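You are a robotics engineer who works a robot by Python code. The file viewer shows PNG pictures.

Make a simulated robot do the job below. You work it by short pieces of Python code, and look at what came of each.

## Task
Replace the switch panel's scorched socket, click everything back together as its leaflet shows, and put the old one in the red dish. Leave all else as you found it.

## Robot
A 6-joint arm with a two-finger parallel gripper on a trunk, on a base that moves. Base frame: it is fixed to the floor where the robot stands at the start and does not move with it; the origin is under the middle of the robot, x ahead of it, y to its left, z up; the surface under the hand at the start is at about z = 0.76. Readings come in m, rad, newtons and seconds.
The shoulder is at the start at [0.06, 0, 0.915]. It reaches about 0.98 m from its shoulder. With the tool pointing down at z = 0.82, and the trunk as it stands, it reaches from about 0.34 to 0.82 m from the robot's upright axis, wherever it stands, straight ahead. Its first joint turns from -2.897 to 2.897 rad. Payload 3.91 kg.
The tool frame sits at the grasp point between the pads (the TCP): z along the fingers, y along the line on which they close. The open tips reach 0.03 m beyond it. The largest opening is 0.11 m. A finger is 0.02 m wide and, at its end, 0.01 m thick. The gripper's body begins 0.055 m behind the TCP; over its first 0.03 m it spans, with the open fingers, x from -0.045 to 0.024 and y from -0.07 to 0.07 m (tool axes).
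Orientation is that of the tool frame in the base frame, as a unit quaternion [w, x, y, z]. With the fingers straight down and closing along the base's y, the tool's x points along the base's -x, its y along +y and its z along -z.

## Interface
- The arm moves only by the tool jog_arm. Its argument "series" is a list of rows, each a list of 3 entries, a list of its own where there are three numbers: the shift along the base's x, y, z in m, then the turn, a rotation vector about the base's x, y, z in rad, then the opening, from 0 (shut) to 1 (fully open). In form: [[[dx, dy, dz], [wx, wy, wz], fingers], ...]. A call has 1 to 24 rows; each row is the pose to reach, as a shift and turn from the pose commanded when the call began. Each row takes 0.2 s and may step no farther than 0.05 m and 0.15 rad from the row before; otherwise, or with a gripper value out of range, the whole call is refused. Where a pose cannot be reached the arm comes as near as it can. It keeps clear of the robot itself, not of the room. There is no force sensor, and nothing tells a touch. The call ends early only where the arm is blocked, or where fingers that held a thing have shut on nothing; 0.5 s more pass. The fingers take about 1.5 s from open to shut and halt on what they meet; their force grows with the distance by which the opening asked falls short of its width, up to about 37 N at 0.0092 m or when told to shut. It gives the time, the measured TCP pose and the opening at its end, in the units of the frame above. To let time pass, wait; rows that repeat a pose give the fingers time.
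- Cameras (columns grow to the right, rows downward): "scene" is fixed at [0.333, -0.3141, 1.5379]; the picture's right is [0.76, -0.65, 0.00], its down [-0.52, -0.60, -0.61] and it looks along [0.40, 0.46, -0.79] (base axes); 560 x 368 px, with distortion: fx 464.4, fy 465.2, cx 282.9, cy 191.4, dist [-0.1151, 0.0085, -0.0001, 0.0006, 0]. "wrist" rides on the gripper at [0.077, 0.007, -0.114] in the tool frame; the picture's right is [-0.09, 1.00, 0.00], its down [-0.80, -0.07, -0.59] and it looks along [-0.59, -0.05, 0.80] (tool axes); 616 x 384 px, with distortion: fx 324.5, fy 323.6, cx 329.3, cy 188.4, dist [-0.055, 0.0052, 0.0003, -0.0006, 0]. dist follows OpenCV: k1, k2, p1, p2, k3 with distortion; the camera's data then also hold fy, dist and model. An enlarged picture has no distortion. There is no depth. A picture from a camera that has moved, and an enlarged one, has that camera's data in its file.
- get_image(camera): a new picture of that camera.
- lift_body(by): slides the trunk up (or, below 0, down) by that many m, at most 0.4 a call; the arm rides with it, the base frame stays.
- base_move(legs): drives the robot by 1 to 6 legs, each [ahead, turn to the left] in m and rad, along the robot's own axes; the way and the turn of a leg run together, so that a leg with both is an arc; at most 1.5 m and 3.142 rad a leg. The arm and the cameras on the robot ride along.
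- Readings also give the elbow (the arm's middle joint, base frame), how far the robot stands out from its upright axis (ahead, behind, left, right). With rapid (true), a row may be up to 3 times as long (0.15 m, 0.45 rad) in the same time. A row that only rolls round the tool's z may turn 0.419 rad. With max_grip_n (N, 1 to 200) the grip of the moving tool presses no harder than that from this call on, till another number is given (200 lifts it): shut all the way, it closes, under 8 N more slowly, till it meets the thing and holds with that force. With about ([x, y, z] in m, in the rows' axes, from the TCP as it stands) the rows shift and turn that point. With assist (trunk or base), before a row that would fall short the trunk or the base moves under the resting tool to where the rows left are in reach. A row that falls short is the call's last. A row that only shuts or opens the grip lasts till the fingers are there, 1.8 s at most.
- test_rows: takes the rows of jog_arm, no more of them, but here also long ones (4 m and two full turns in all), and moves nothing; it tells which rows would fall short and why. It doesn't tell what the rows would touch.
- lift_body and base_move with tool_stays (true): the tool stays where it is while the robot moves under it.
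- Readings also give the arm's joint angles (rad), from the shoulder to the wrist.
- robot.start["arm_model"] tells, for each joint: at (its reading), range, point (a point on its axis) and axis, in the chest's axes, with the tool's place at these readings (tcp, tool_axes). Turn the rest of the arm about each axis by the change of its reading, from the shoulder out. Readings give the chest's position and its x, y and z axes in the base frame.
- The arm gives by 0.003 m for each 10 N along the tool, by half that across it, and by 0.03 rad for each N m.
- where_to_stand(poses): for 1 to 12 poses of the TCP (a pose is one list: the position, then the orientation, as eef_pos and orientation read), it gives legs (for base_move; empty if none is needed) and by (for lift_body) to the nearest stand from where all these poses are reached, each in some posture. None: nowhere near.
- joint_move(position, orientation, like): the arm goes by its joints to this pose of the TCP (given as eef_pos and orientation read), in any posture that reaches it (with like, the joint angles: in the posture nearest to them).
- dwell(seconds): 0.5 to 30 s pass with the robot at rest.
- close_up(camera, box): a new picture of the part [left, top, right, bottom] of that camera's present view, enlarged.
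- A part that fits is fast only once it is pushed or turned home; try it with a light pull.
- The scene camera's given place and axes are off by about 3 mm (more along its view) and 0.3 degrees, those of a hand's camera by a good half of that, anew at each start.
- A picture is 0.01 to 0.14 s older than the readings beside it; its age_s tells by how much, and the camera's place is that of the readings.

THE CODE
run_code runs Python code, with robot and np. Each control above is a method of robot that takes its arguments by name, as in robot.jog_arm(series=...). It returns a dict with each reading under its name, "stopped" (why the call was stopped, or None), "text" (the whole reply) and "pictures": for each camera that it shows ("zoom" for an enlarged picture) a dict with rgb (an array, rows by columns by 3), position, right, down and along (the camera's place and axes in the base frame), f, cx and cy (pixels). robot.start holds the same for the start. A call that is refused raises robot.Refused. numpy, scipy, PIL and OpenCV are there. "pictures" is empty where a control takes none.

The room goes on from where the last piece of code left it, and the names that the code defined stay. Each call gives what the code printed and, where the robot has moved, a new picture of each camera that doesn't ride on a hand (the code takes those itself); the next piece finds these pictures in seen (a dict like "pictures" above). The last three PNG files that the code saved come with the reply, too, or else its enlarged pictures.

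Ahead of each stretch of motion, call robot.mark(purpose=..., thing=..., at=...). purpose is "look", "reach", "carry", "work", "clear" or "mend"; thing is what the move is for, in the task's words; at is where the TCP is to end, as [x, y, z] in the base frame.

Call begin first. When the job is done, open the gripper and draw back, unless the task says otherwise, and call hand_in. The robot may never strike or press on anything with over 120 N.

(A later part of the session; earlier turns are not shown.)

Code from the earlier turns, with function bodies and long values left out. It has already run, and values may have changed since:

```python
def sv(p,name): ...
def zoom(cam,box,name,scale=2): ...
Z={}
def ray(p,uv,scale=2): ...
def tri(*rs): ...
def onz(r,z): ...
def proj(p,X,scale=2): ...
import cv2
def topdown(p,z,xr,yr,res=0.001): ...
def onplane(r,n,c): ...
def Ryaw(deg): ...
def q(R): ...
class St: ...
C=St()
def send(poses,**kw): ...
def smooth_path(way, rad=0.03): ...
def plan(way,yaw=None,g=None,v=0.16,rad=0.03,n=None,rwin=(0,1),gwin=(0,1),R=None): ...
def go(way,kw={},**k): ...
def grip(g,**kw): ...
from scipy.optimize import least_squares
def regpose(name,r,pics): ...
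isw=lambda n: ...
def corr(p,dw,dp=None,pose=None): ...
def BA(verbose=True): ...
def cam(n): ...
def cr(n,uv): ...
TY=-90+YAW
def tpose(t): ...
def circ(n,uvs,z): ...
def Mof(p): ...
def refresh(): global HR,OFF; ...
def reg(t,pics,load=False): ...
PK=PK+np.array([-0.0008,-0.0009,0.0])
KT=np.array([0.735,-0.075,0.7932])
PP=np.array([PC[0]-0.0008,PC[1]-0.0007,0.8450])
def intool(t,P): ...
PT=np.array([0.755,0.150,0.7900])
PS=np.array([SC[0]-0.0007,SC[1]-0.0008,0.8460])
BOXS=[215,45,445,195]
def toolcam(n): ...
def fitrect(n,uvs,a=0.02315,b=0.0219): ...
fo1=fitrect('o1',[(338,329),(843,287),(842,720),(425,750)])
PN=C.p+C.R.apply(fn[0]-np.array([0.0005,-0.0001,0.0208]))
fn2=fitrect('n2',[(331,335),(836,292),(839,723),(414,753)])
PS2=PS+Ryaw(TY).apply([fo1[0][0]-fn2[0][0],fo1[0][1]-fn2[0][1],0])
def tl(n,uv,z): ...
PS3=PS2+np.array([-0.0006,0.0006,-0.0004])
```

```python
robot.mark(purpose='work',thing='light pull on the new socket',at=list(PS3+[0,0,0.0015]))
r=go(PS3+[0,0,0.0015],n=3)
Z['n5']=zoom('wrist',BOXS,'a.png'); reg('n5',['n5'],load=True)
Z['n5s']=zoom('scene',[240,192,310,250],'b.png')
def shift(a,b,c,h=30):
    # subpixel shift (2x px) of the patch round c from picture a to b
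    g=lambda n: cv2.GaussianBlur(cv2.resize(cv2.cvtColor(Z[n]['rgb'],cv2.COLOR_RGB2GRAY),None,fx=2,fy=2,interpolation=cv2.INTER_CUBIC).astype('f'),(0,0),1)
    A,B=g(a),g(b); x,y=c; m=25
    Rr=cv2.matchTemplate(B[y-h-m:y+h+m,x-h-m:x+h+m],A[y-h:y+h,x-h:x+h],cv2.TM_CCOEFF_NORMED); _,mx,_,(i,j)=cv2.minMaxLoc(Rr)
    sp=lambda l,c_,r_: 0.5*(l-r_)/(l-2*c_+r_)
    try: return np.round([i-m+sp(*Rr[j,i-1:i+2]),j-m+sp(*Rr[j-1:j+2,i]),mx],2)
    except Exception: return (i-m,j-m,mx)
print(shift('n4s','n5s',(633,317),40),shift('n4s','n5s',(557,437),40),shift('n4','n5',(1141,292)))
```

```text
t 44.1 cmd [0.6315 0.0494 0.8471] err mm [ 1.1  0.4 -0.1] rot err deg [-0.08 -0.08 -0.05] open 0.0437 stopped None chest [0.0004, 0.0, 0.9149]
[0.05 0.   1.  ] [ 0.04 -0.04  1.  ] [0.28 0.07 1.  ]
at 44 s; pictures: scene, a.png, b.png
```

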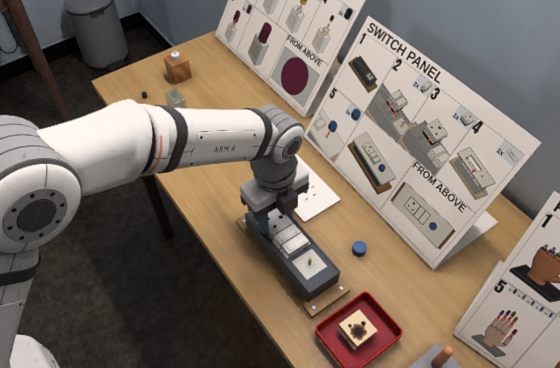

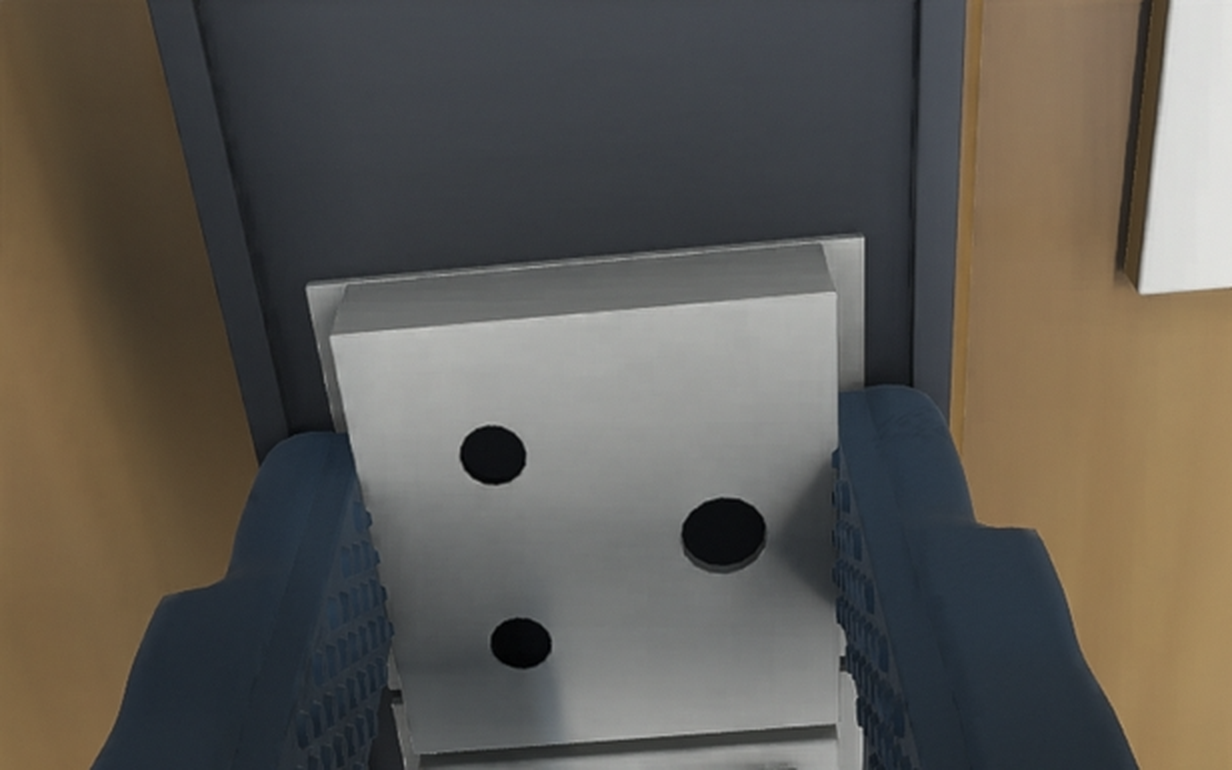

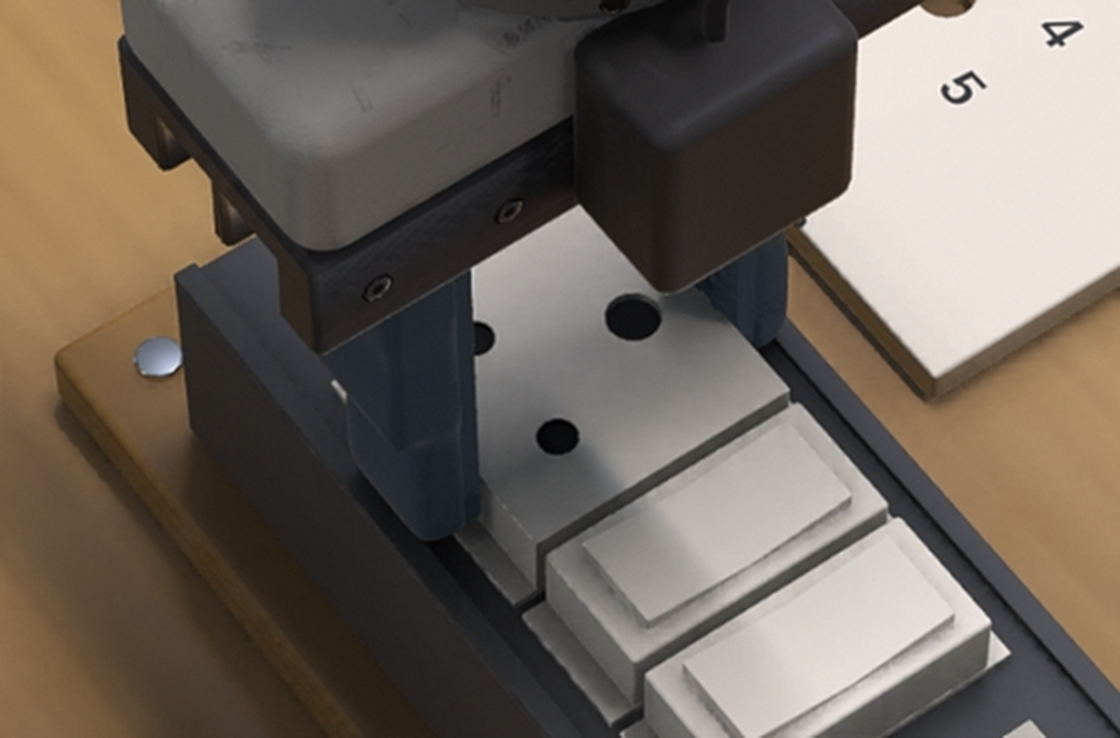

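```python
r=go(PS3+[0,0,0.0024],n=1)
Z['n6']=zoom('wrist',BOXS,'a.png'); Z['n6s']=zoom('scene',[240,192,310,250],'b.png')
s=shift('n4s','n6s',(633,317),40); print(s,shift('n4','n6',(1141,292)))
if abs(s[1])<1:
    robot.mark(purpose='clear',thing='new socket',at=list(PS3+[0,0,0.045]))
    r=grip(0.56)
    Z['n7']=zoom('wrist',BOXS,'a.png'); Z['n7s']=zoom('scene',[240,192,310,250],'b.png')
    print('hand',shift('n6s','n7s',(510,211)),'socket',shift('n4s','n7s',(557,437),40),shift('n6','n7',(723,535),50))
```

```text
t 44.6 cmd [0.6315 0.0494 0.848 ] err mm [ 1.1  0.4 -1. ] rot err deg [-0.08 -0.08 -0.05] open 0.0437 stopped None chest [0.0007, -0.0001, 0.915]
[ 0.01 -0.05  1.  ] [0.39 0.03 1.  ]
t 45.4 cmd [0.6315 0.0494 0.848 ] err mm [0.2 1.8 0.5] rot err deg [-0.08 -0.08 -0.05] open 0.0619 stopped None chest [0.0002, 0.0, 0.9152]
hand [ -7.43 -13.31   0.99] socket [-0.22  0.11  0.99] [ 4.67 -7.95  0.98]
at 45 s; pictures: scene, a.png, b.png
```

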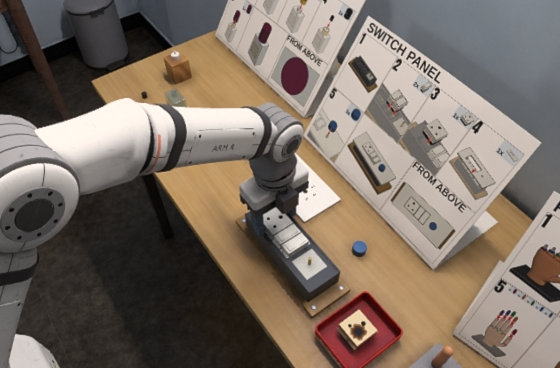

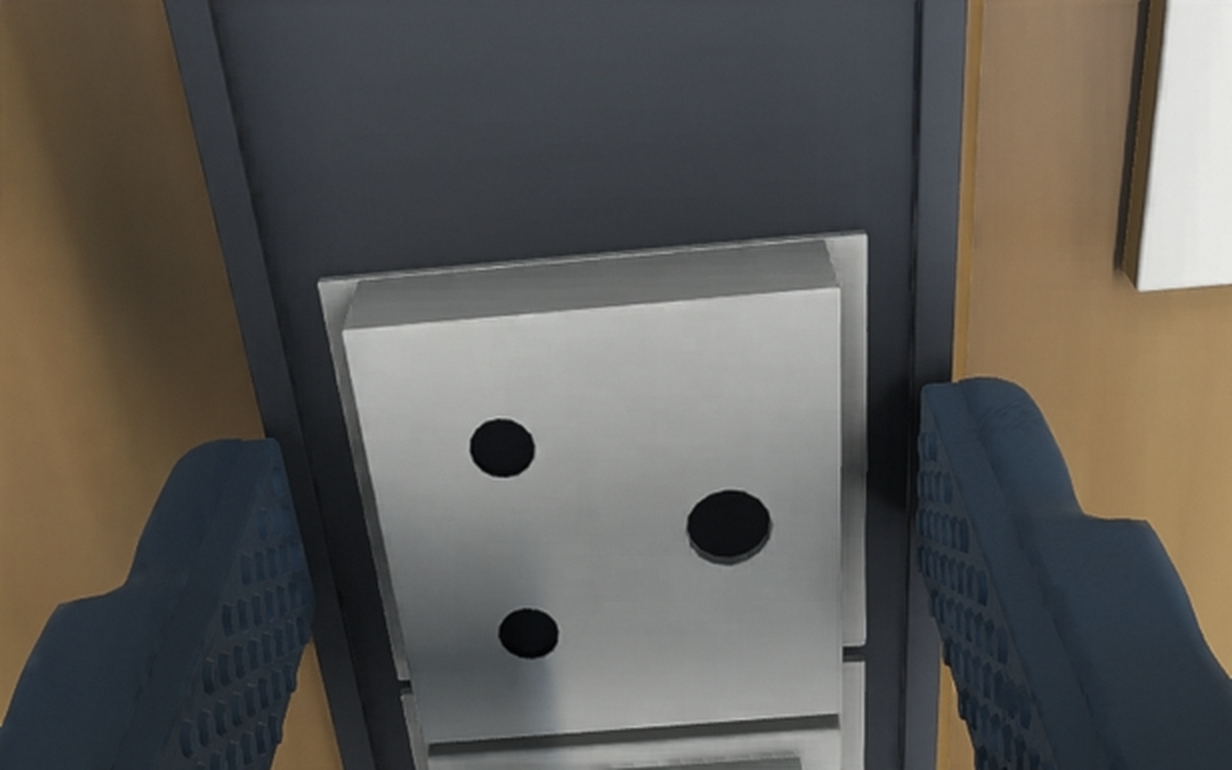

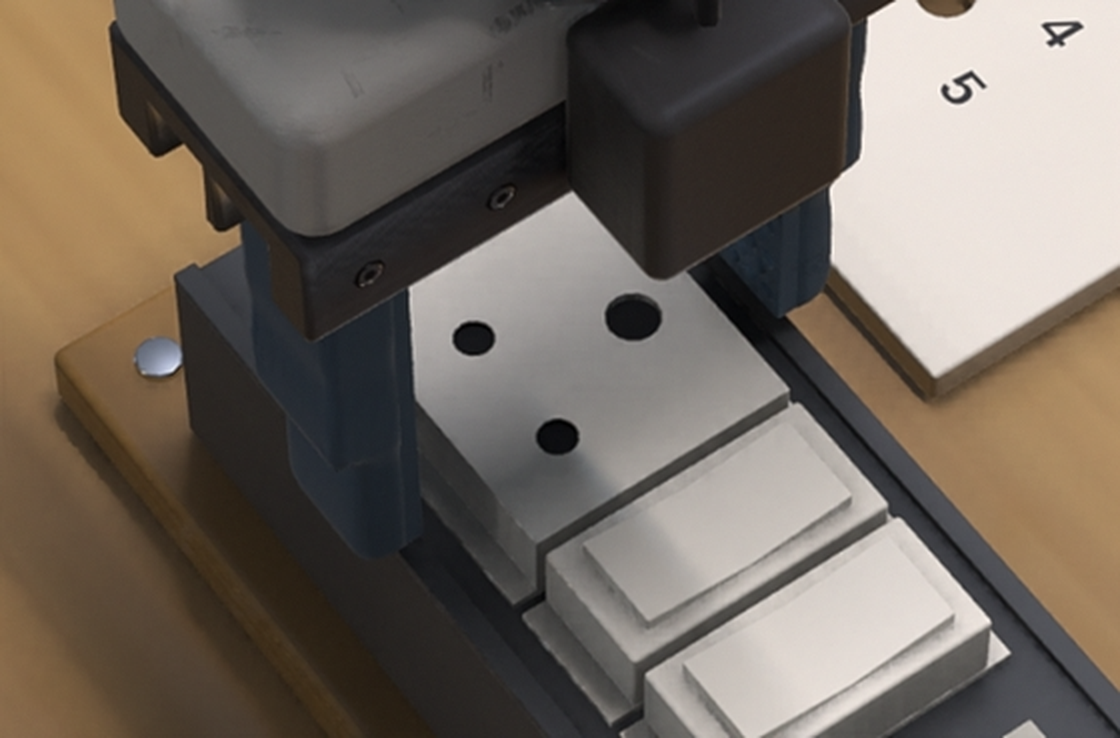

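```python
robot.mark(purpose='reach',thing='cover plate',at=list(PT))
r=go([[PS3[0],PS3[1],0.888],[PT[0],PT[1],0.888],PT+[0,0,0.003]],g=0.98,gwin=(0.08,0.55),v=0.15,rad=0.035)
BOXP=[190,60,470,235]
Z['q1']=zoom('wrist',BOXP,'a.png'); reg('q1',['q1'])
```

```text
t 48.4 cmd [0.755  0.15   0.7926] err mm [0.6 0.5 0.6] rot err deg [-0.16  0.01 -0.21] open 0.108 stopped None chest [0.0003, 0.0001, 0.9151]
at 48 s; pictures: scene, a.png
```

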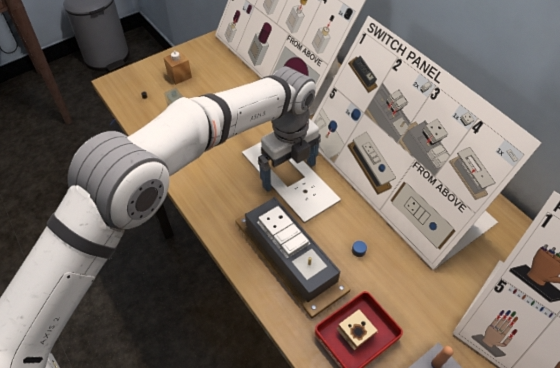

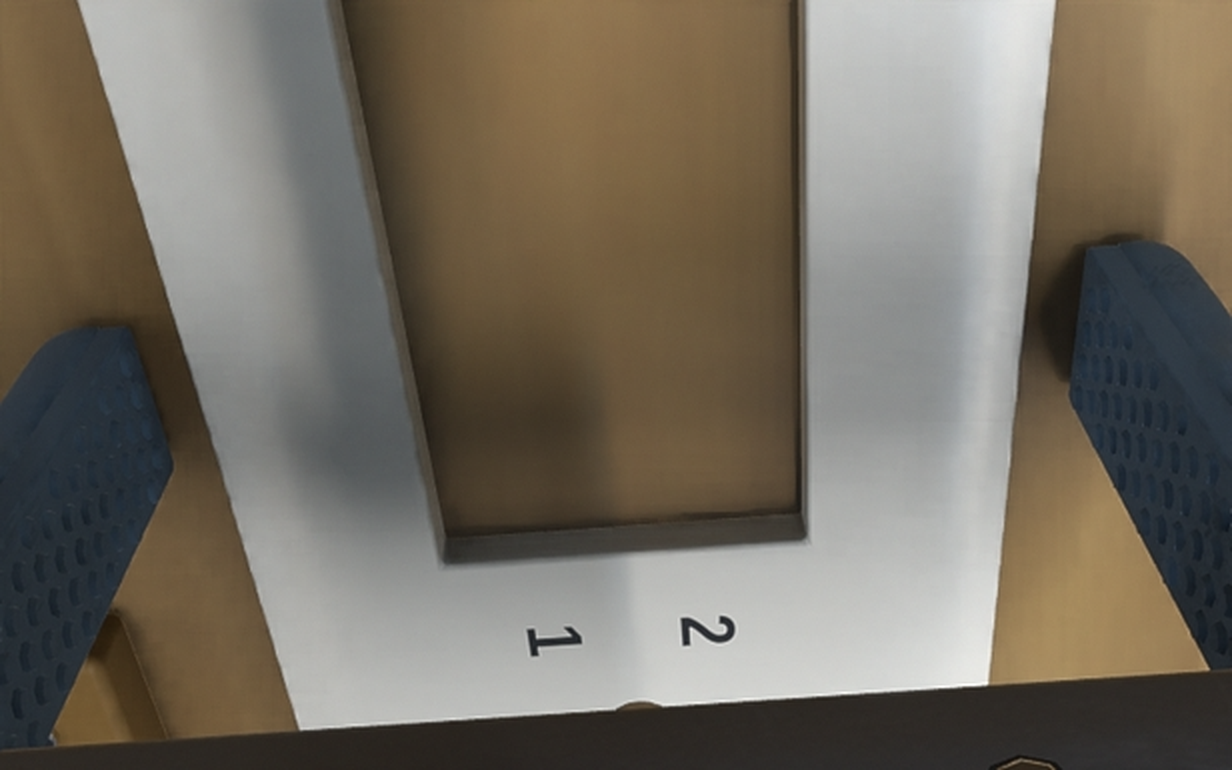

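```python
def plate_pose(n,rows=list(range(5,110,4))+list(range(270,335,4)),ref='p5'):
    im=Z[n]['rgb'].astype(float); B=cv2.GaussianBlur(im[...,2],(0,0),0.8); c=toolcam(n); L=[];Rr=[]
    for v in rows:
        for side,out in ((-1,L),(1,Rr)):
            u0=(74+(293-74)*(2*v)/730)/2 if side<0 else (1064+(995-1064)*(2*v)/684)/2
            a=int(u0)-9; seg=B[v,a:a+19]; g=np.gradient(seg)*(-side); i=np.argmax(g[1:-1])+1
            u=a+i+0.5*(g[i-1]-g[i+1])/(g[i-1]-2*g[i]+g[i+1]); out.append(ray(c,(u,v),1))
    def f(x):
        y0,z,th,pit=x; r=[]
        for s,rs in ((-1,L),(1,Rr)):
            for rr in rs:
                P=onplane(rr,[-pit,0,1],z); r.append(P[1]-(y0+th*P[0]+s*0.0473))
        return np.array(r)*1000
    s=least_squares(f,[0,0.024,0,0],loss='soft_l1',f_scale=0.1,x_scale=1e-3); y0,z,th,pit=s.x
    d1=shift(ref,n,(555,650),36); d2=shift(ref,n,(709,641),36)
    xs=[onplane(ray(c,np.array(u)+d[:2]),[0,0,1],z+pit*-0.038)[0] for u,d in (((555,650),d1),((709,641),d2))]
    print(n,'digit x %.2f y %.2f z %.2f yaw %.2f pitch %.2f rms %.2f'%(1000*np.mean(xs),1000*y0,1000*z,np.degrees(th),np.degrees(pit),s.fun.std()))
    return np.mean(xs),y0,z,th
for n in ['p2','p3','p5','p6','q1']: plate_pose(n)
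```

```text
p2 digit x -38.47 y -0.08 z 24.71 yaw 0.15 pitch -0.04 rms 0.04
p3 digit x -38.46 y -0.08 z 24.71 yaw 0.15 pitch -0.03 rms 0.05
p5 digit x -38.47 y -0.10 z 24.76 yaw 0.16 pitch 0.01 rms 0.02
p6 digit x -38.43 y -0.48 z 24.32 yaw 0.14 pitch -0.08 rms 0.02
q1 digit x -38.91 y -0.33 z 27.11 yaw 0.01 pitch -0.32 rms 0.03
at 48 s; pictures: none, as the robot has not moved
```

```python
PT2=C.p+C.R.apply([-0.0004,-0.00025,0.0027])
r=send([(PT2,C.R,0.95),(PT2,C.R,0.70)])
Z['q2']=zoom('wrist',BOXP,'a.png'); reg('q2',['q2']); a=plate_pose('q2'); b=plate_pose('p2')
```

```text
t 49.3 cmd [0.7547 0.1496 0.7899] err mm [1.5 0.9 1. ] rot err deg [-0.16  0.01 -0.21] open 0.095 stopped None chest [0.0004, 0.0, 0.9151]
q2 digit x -38.36 y -0.14 z 24.88 yaw 0.01 pitch -0.32 rms 0.02
p2 digit x -38.47 y -0.08 z 24.71 yaw 0.15 pitch -0.04 rms 0.04
at 49 s; pictures: scene, a.png
```

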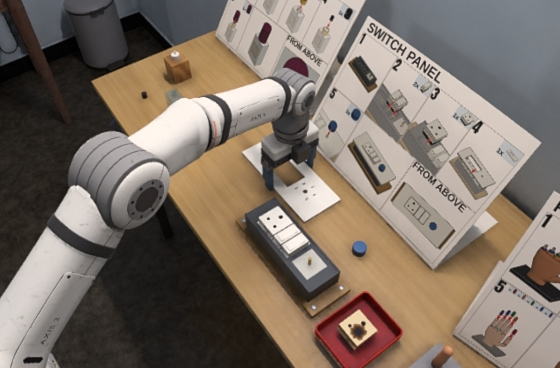

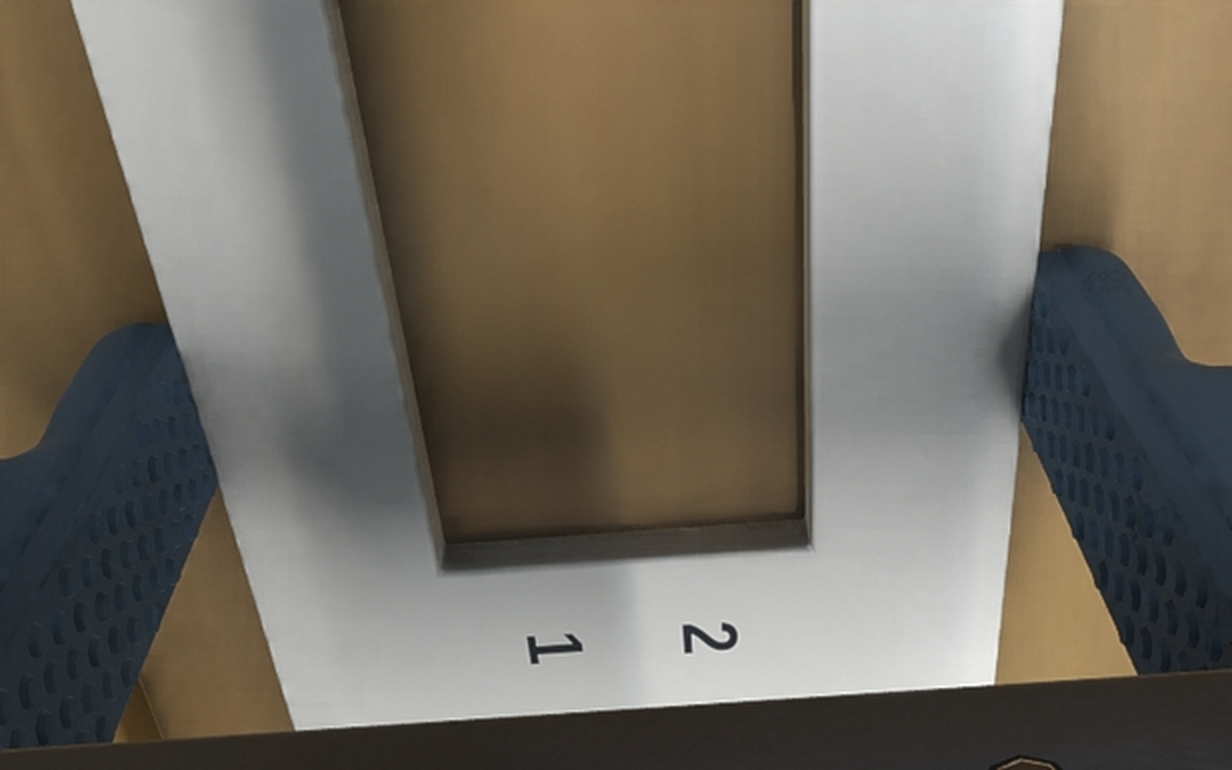

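```python
print('shaft top',onplane(cr('s5',(521,343)),[0.7,0.7,0],0.7*(0.6238-0.0519)))
robot.mark(purpose='carry',thing='cover plate, back onto the panel',at=list(PP))
r=go([[PT2[0],PT2[1],0.892],[PP[0],PP[1],0.892],PP+[0,0,0.023]],v=0.14,rad=[0.035,0.02])
Z['q3']=zoom('wrist',BOXP,'a.png'); reg('q3',['q3']); a=plate_pose('q3')
Z['q3a']=zoom('scene',[228,180,318,255],'b.png'); Z['q3b']=zoom('scene',[270,240,360,322],'c.png')
```

```text
shaft top [ 0.624  -0.0521  0.8309]
t 52.8 cmd [0.6276 0.0023 0.8676] err mm [-0.1  1.3 -1. ] rot err deg [-0.16  0.01 -0.21] open 0.095 stopped None chest [0.0003, 0.0, 0.9151]
q3 digit x -38.34 y -0.13 z 24.82 yaw 0.00 pitch -0.35 rms 0.03
at 53 s; pictures: scene, a.png, b.png, c.png
```

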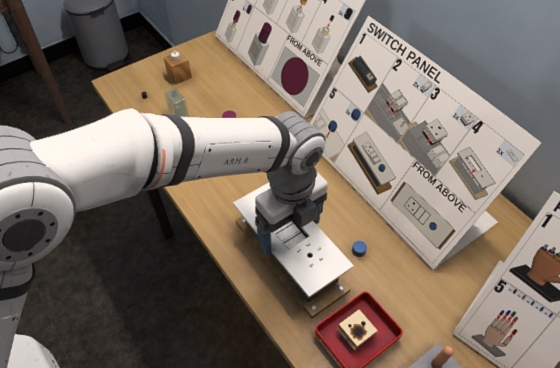

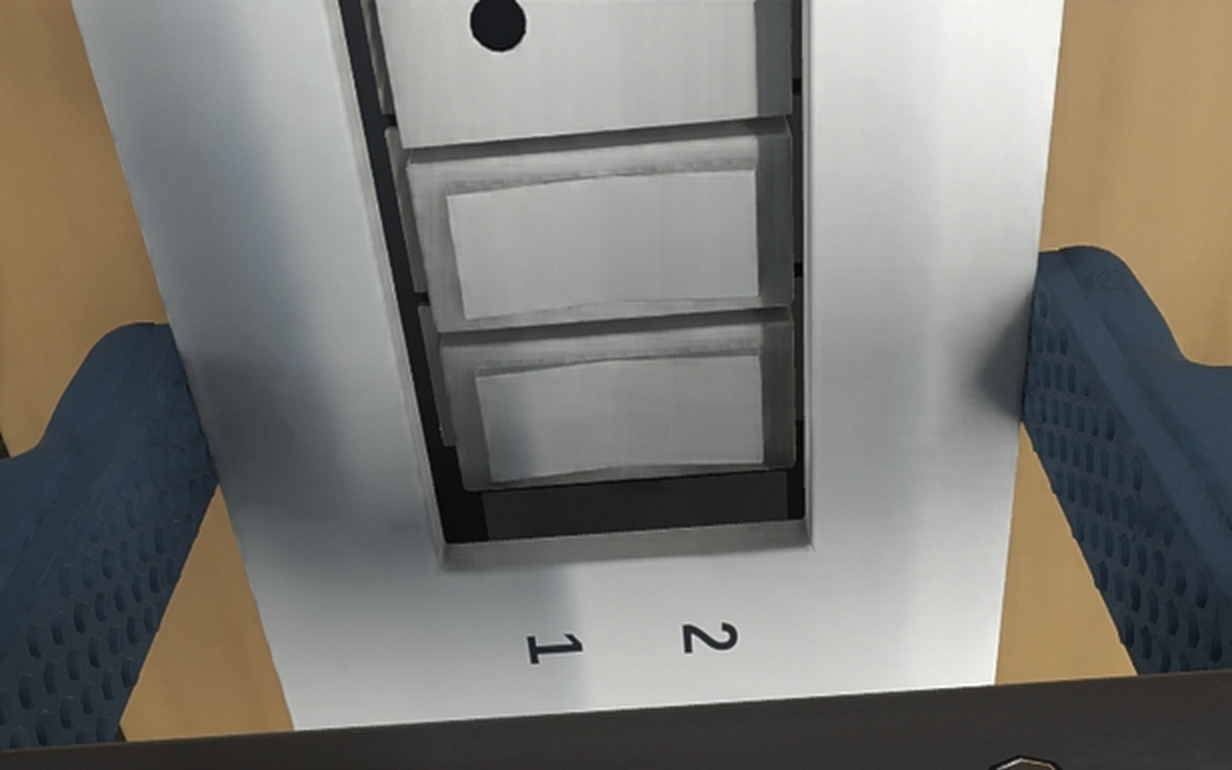

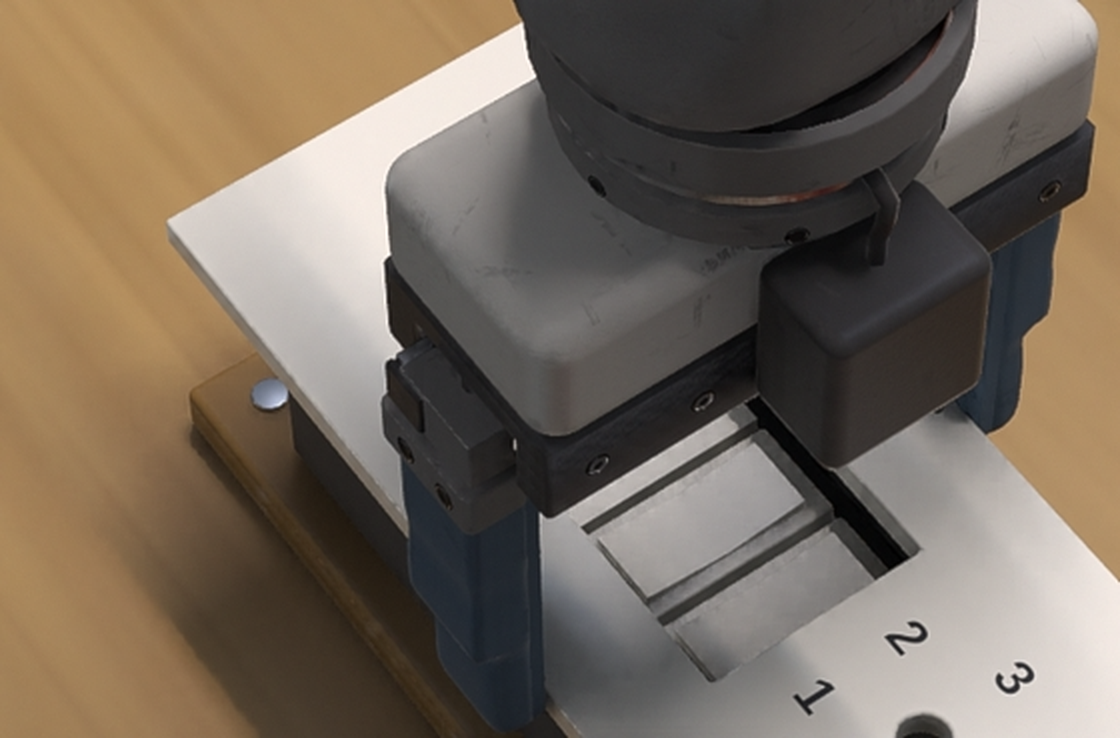

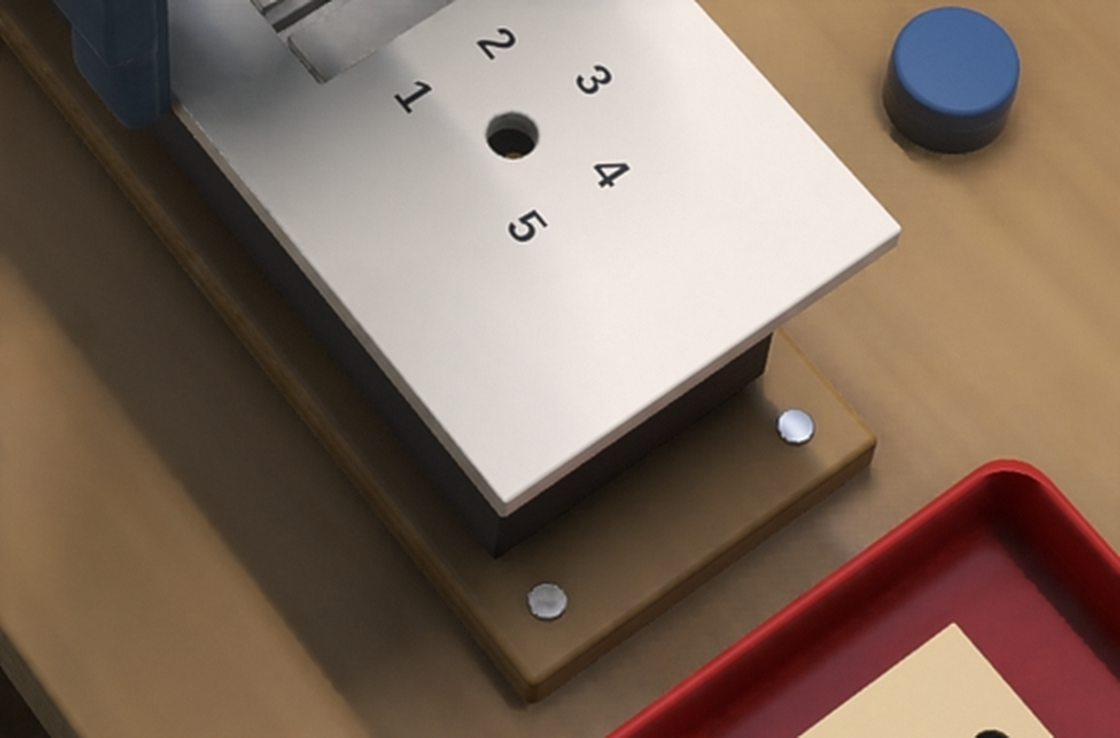

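```python
for dz in (0.022,0.023,0.024):
    print('dz',dz,'scene',[np.round(1000*(onz(cr(n1,b),0.8204+dz)-onz(cr(n0,a),0.8204))[:2],2) for n0,a,n1,b in [('s1',(181,289),'q3a',(167,221)),('s2',(505,553),'q3b',(505,504)),('s2',(889,283),'q3b',(901,230)),('s1',(919,613),'q3a',(923,549))]])
    print('   wrist',[np.round(1000*C.R.apply(tl('p2',a,0.8451-z)-tl('q3',b,0.8451+dz-z))[:2],2) for a,b,z in [((418,277),(446,196),0.8278),((766,251),(756,170),0.8276),((770,451),(760,356),0.8276),((806,190),(791,115),0.8253),((370,224),(403,148),0.8253)]])
```

```text
dz 0.022 scene [array([-0.52,  0.75]), array([-0.93,  0.57]), array([-0.47,  0.16]), array([-0.21,  0.32])]
   wrist [array([-0.69,  0.27]), array([-0.78,  0.03]), array([-0.73, -0.01]), array([-0.73,  0.02]), array([-0.65,  0.2 ])]
dz 0.023 scene [array([-0.89,  0.12]), array([-1.27,  0.27]), array([-0.94, -0.13]), array([-0.66, -0.1 ])]
   wrist [array([-0.5 ,  0.64]), array([-0.82,  0.42]), array([-0.76,  0.53]), array([-0.8 ,  0.37]), array([-0.44,  0.54])]
dz 0.024 scene [array([-1.25, -0.51]), array([-1.61, -0.03]), array([-1.42, -0.41]), array([-1.12, -0.52])]
   wrist [array([-0.31,  1.02]), array([-0.86,  0.81]), array([-0.79,  1.08]), array([-0.87,  0.72]), array([-0.23,  0.87])]
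at 53 s; pictures: none, as the robot has not moved
```

```python
PP2=PP+np.array([0.0007,-0.0003,0.0004])
robot.mark(purpose='work',thing='click the cover plate onto the panel',at=list(PP2))
r=send([(PP2+[0,0,dz],C.R,C.g) for dz in (0.020,0.017,0.014,0.011,0.008,0.005,0.002,-0.001,-0.004,-0.006)])
Z['q4']=zoom('wrist',BOXP,'a.png'); reg('q4',['q4'],load=True); a=plate_pose('q4')
Z['q4a']=zoom('scene',[228,180,318,255],'b.png'); Z['q4b']=zoom('scene',[270,240,360,322],'c.png')
print(shift('s1','q4a',(181,289),22),shift('s2','q4b',(505,553),22),shift('s2','q4b',(889,283),22),shift('s2','q4b',(607,229),20))
```

```text
t 55.1 cmd [0.6283 0.002  0.839 ] err mm [-0.4  0.9  5.6] rot err deg [-0.16  0.01 -0.21] open 0.095 stopped None chest [-0.001, -0.0002, 0.9148]
q4 digit x -38.33 y -0.13 z 24.82 yaw 0.01 pitch -0.33 rms 0.03
[ 0.16 -0.19  1.  ] [ 0.18 -0.06  1.  ] [0.03 0.1  1.  ] [0.07 0.03 0.99]
at 55 s; pictures: scene, a.png, b.png, c.png
```

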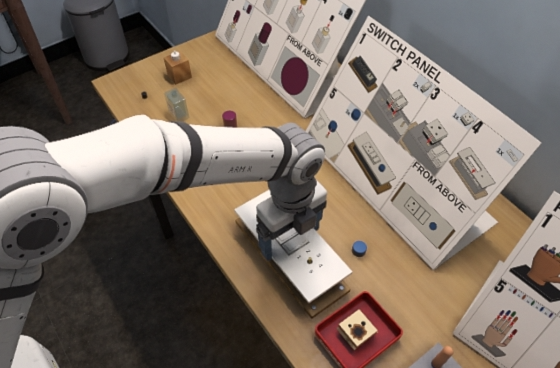

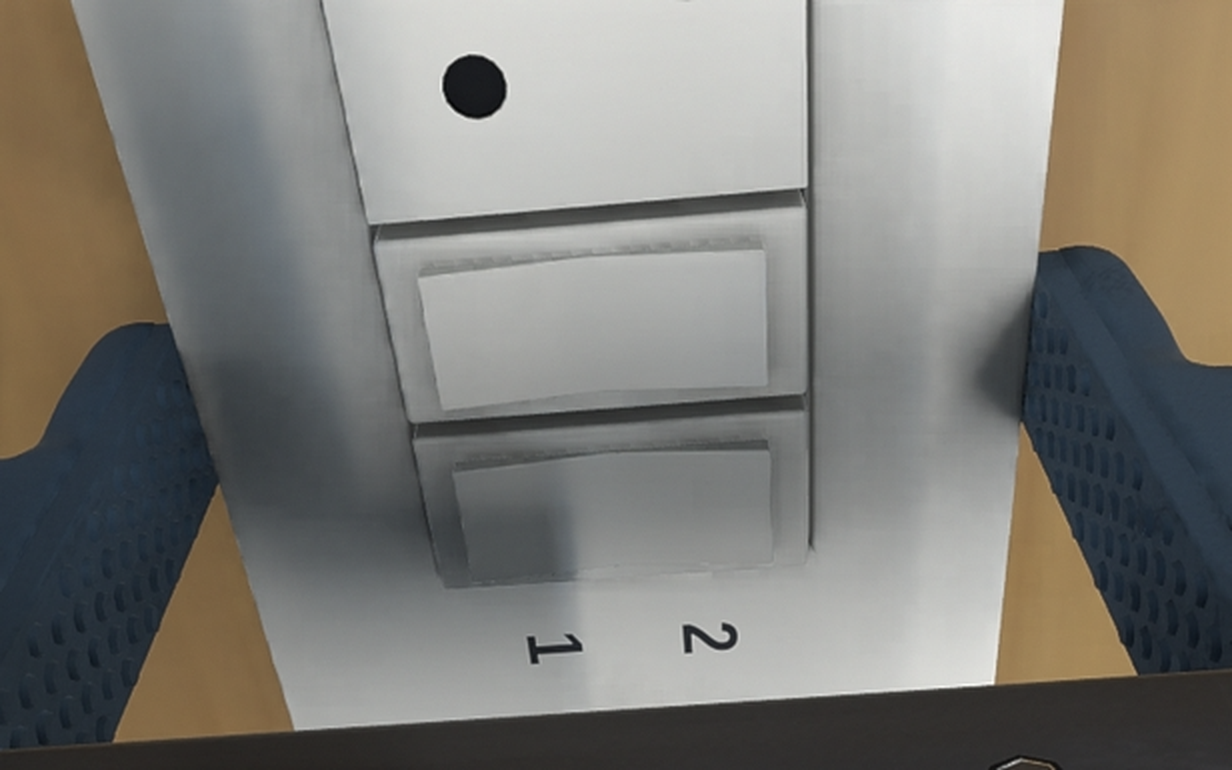

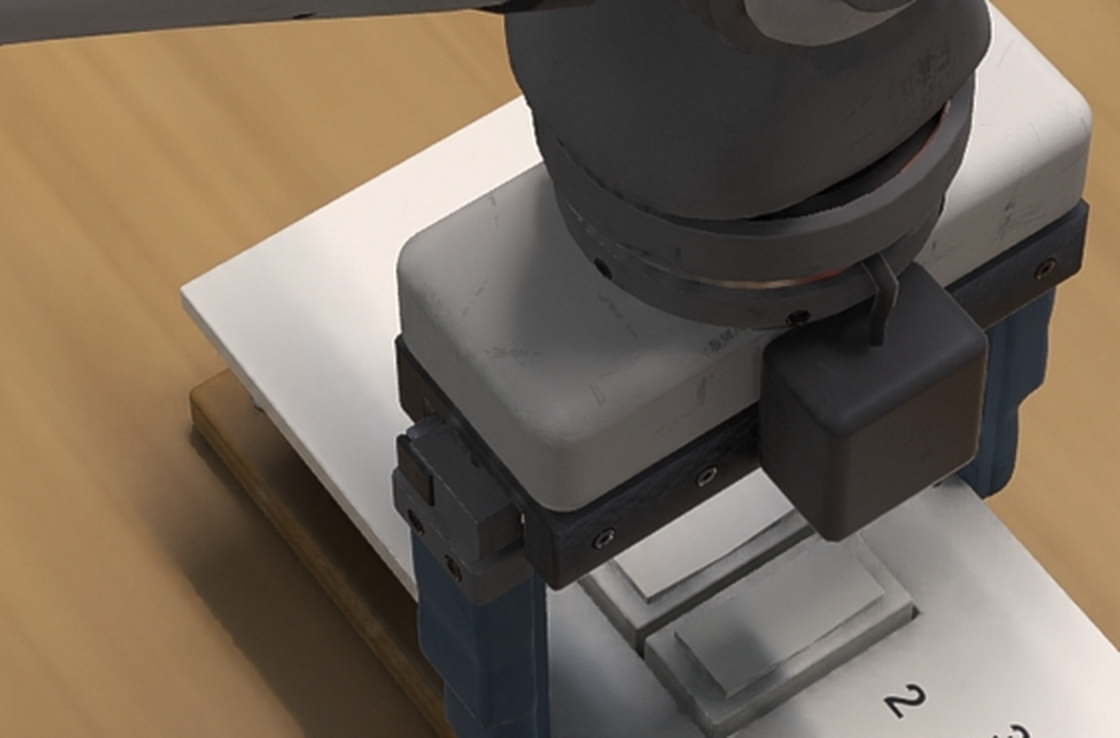

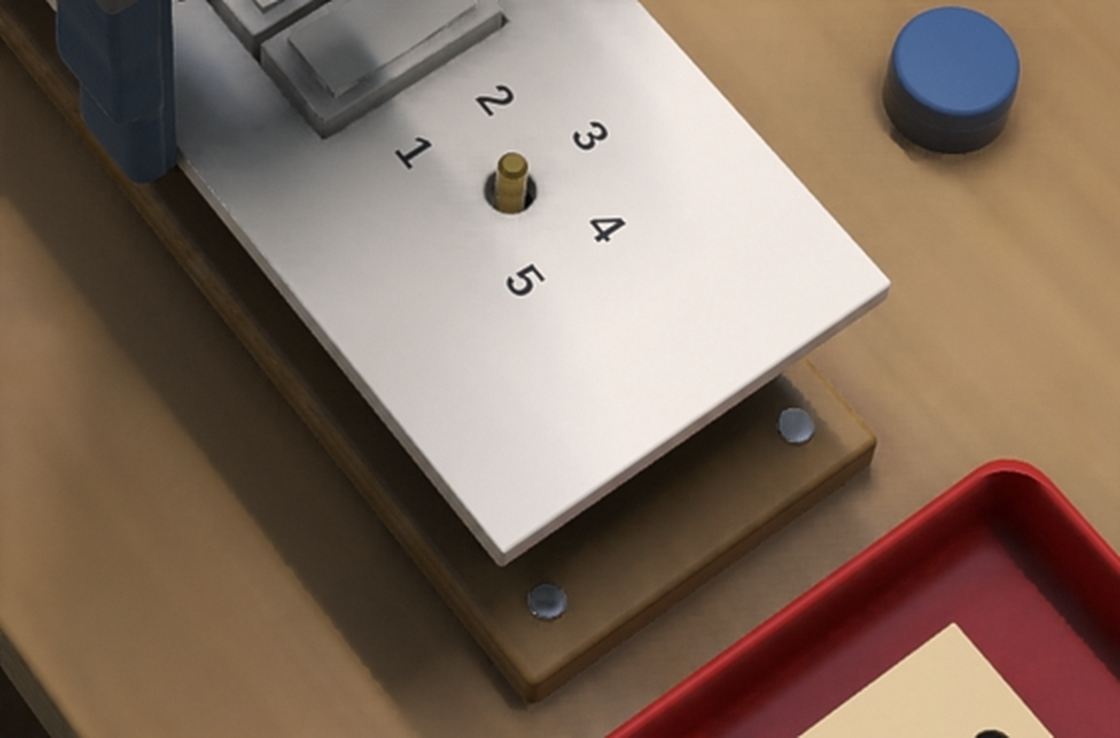

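```python
robot.mark(purpose='work',thing='light pull on the cover plate',at=list(PP2+[0,0,0.002]))
r=go(PP2+[0,0,0.002],n=3)
Z['q5a']=zoom('scene',[228,180,318,255],'b.png'); Z['q5b']=zoom('scene',[270,240,360,322],'c.png')
ss=[shift('s1','q5a',(181,289),22),shift('s2','q5b',(505,553),22),shift('s2','q5b',(889,283),22)]; print(ss)
if max(abs(s[1]) for s in ss)<0.7:
    robot.mark(purpose='clear',thing='cover plate',at=list(PP2+[0,0,0.045]))
    r=grip(0.98)
    Z['q6a']=zoom('scene',[228,180,318,255],'b.png'); Z['q6b']=zoom('scene',[270,240,360,322],'c.png')
    print('hand',shift('q5a','q6a',(707,474),22),'plate',shift('s1','q6a',(181,289),22),shift('s2','q6b',(505,553),22),shift('s2','q6b',(889,283),22))
```

```text
t 55.9 cmd [0.6283 0.002  0.847 ] err mm [-0.4  0.9 -2.4] rot err deg [-0.24  0.09 -0.21] open 0.095 stopped None chest [-0.0, -0.0001, 0.9134]
[array([ 0.08, -0.12,  1.  ]), array([ 0.21, -0.02,  1.  ]), array([0.01, 0.09, 1.  ])]
t 56.7 cmd [0.6283 0.002  0.847 ] err mm [0.5 1.  0. ] rot err deg [-0.24  0.09 -0.21] open 0.108 stopped None chest [-0.0003, -0.0001, 0.9137]
hand [ 1.   -7.04  0.99] plate [ 0.15 -0.19  1.  ] [ 0.17 -0.03  1.  ] [0.02 0.09 1.  ]
at 57 s; pictures: scene, b.png, c.png
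```

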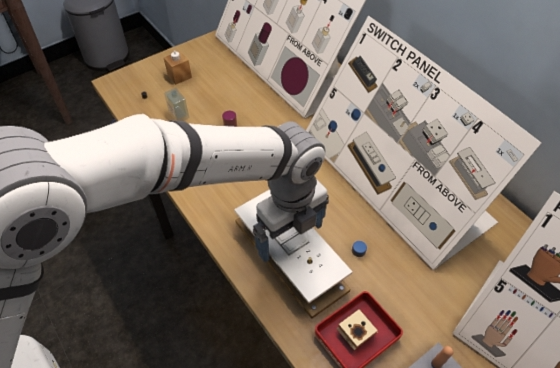

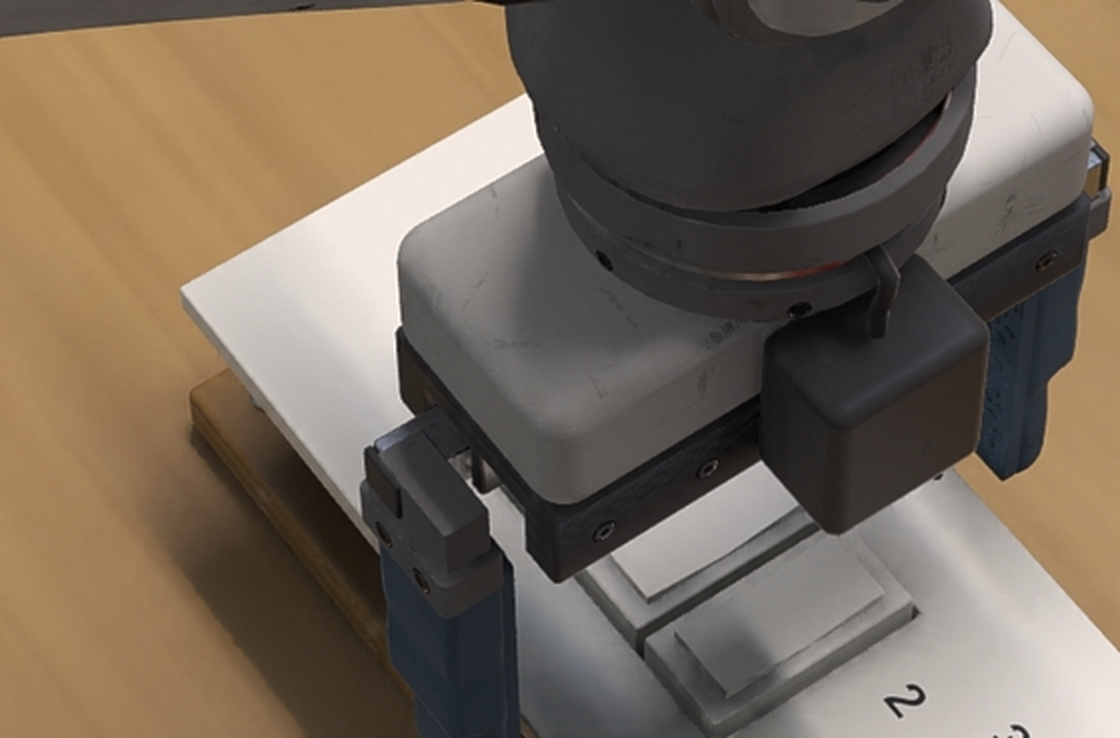

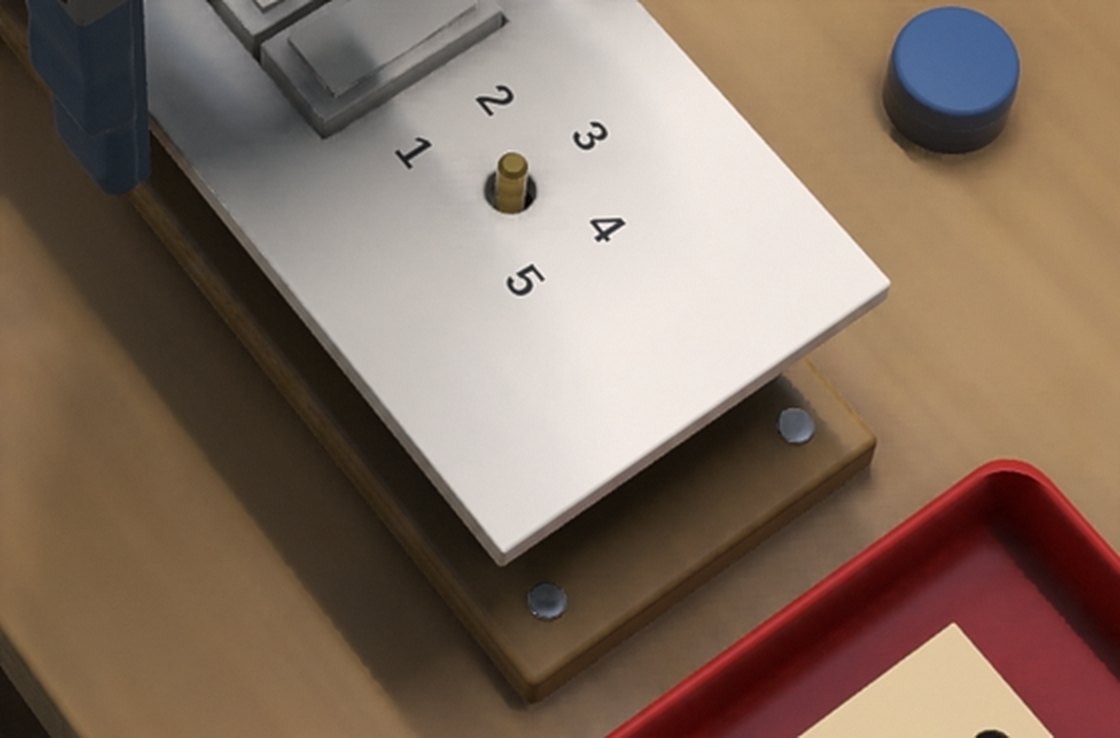

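```python
KT2=KT+np.array([0.0004,0,-0.0012])
robot.mark(purpose='reach',thing='blue knob',at=list(KT2))
r=go([[PP2[0],PP2[1],0.892],[KT2[0],KT2[1],0.892],KT2],g=0.42,gwin=(0.12,0.62),v=0.14,rad=0.03)
BOXK=[255,85,405,185]
Z['k6']=zoom('wrist',BOXK,'a.png'); reg('k6',['k6'])
```

```text
t 59.8 cmd [ 0.7354 -0.075   0.792 ] err mm [ 1.6  0.7 -0.7] rot err deg [-0.07  0.25 -0.21] open 0.0463 stopped None chest [-0.0002, -0.0001, 0.9137]
at 60 s; pictures: scene, a.png
```

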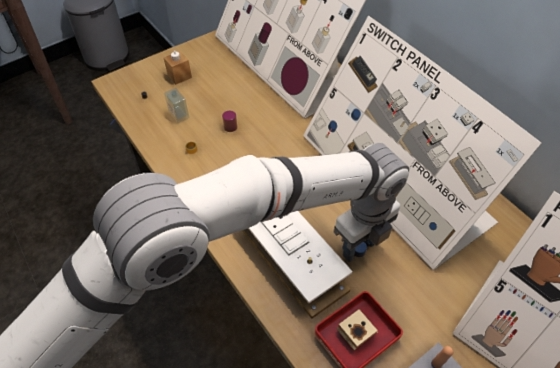

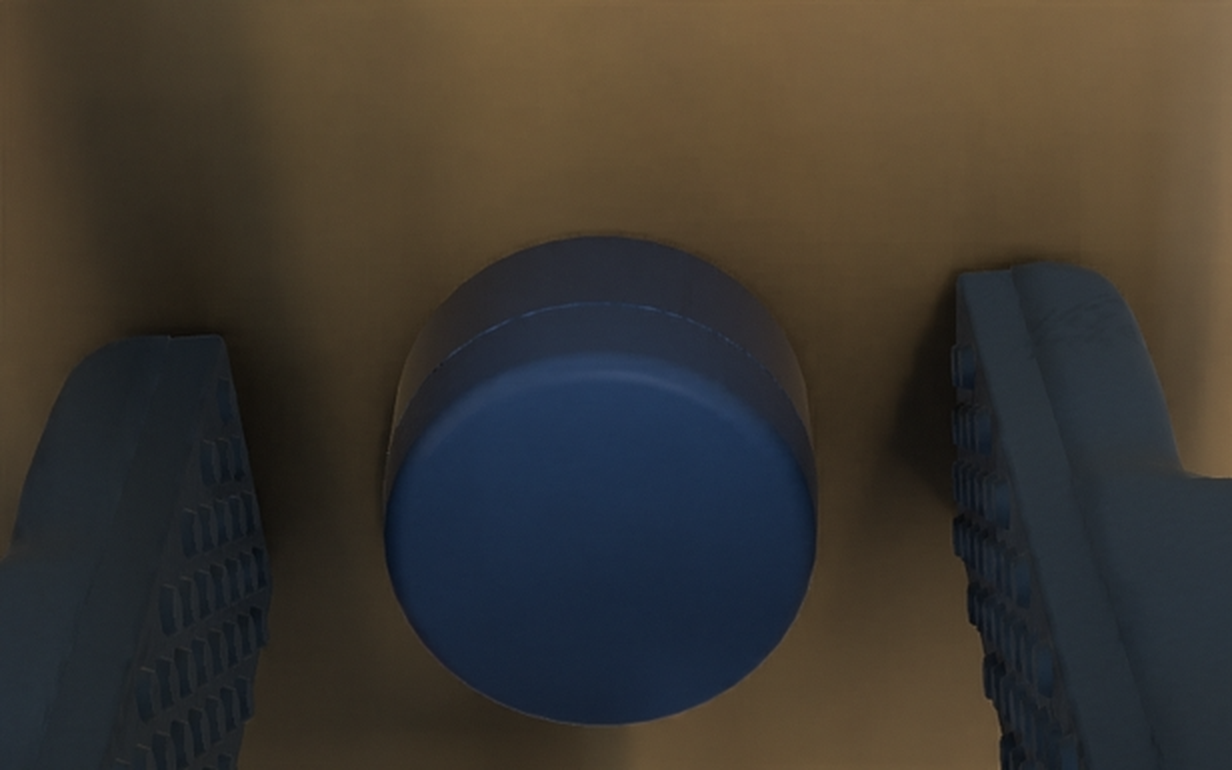

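```python
r=grip(0.0)
robot.mark(purpose='carry',thing='blue knob, back onto its shaft',at=list(PK))
PK2=PK+np.array([0.0003,-0.0002,0])
r=go([[KT2[0],KT2[1],0.893],[PK2[0],PK2[1],0.893],PK2+[0,0,0.014]],v=0.14,rad=[0.035,0.022])
Z['k7']=zoom('wrist',BOXK,'a.png'); reg('k7',['k7'])
Z['k7s']=zoom('scene',[280,235,345,285],'b.png')
```

```text
t 60.5 cmd [ 0.7354 -0.075   0.792 ] err mm [ 1.5 -0.3  1.4] rot err deg [ 0.17  0.16 -0.21] open 0.027 stopped None chest [-0.0001, 0.0, 0.9137]
t 63.1 cmd [ 0.6236 -0.0528  0.8685] err mm [ 0.7 -0.6 -1.7] rot err deg [ 0.17  0.16 -0.21] open 0.027 stopped None chest [-0.0002, -0.0001, 0.9137]
at 63 s; pictures: scene, a.png, b.png
```

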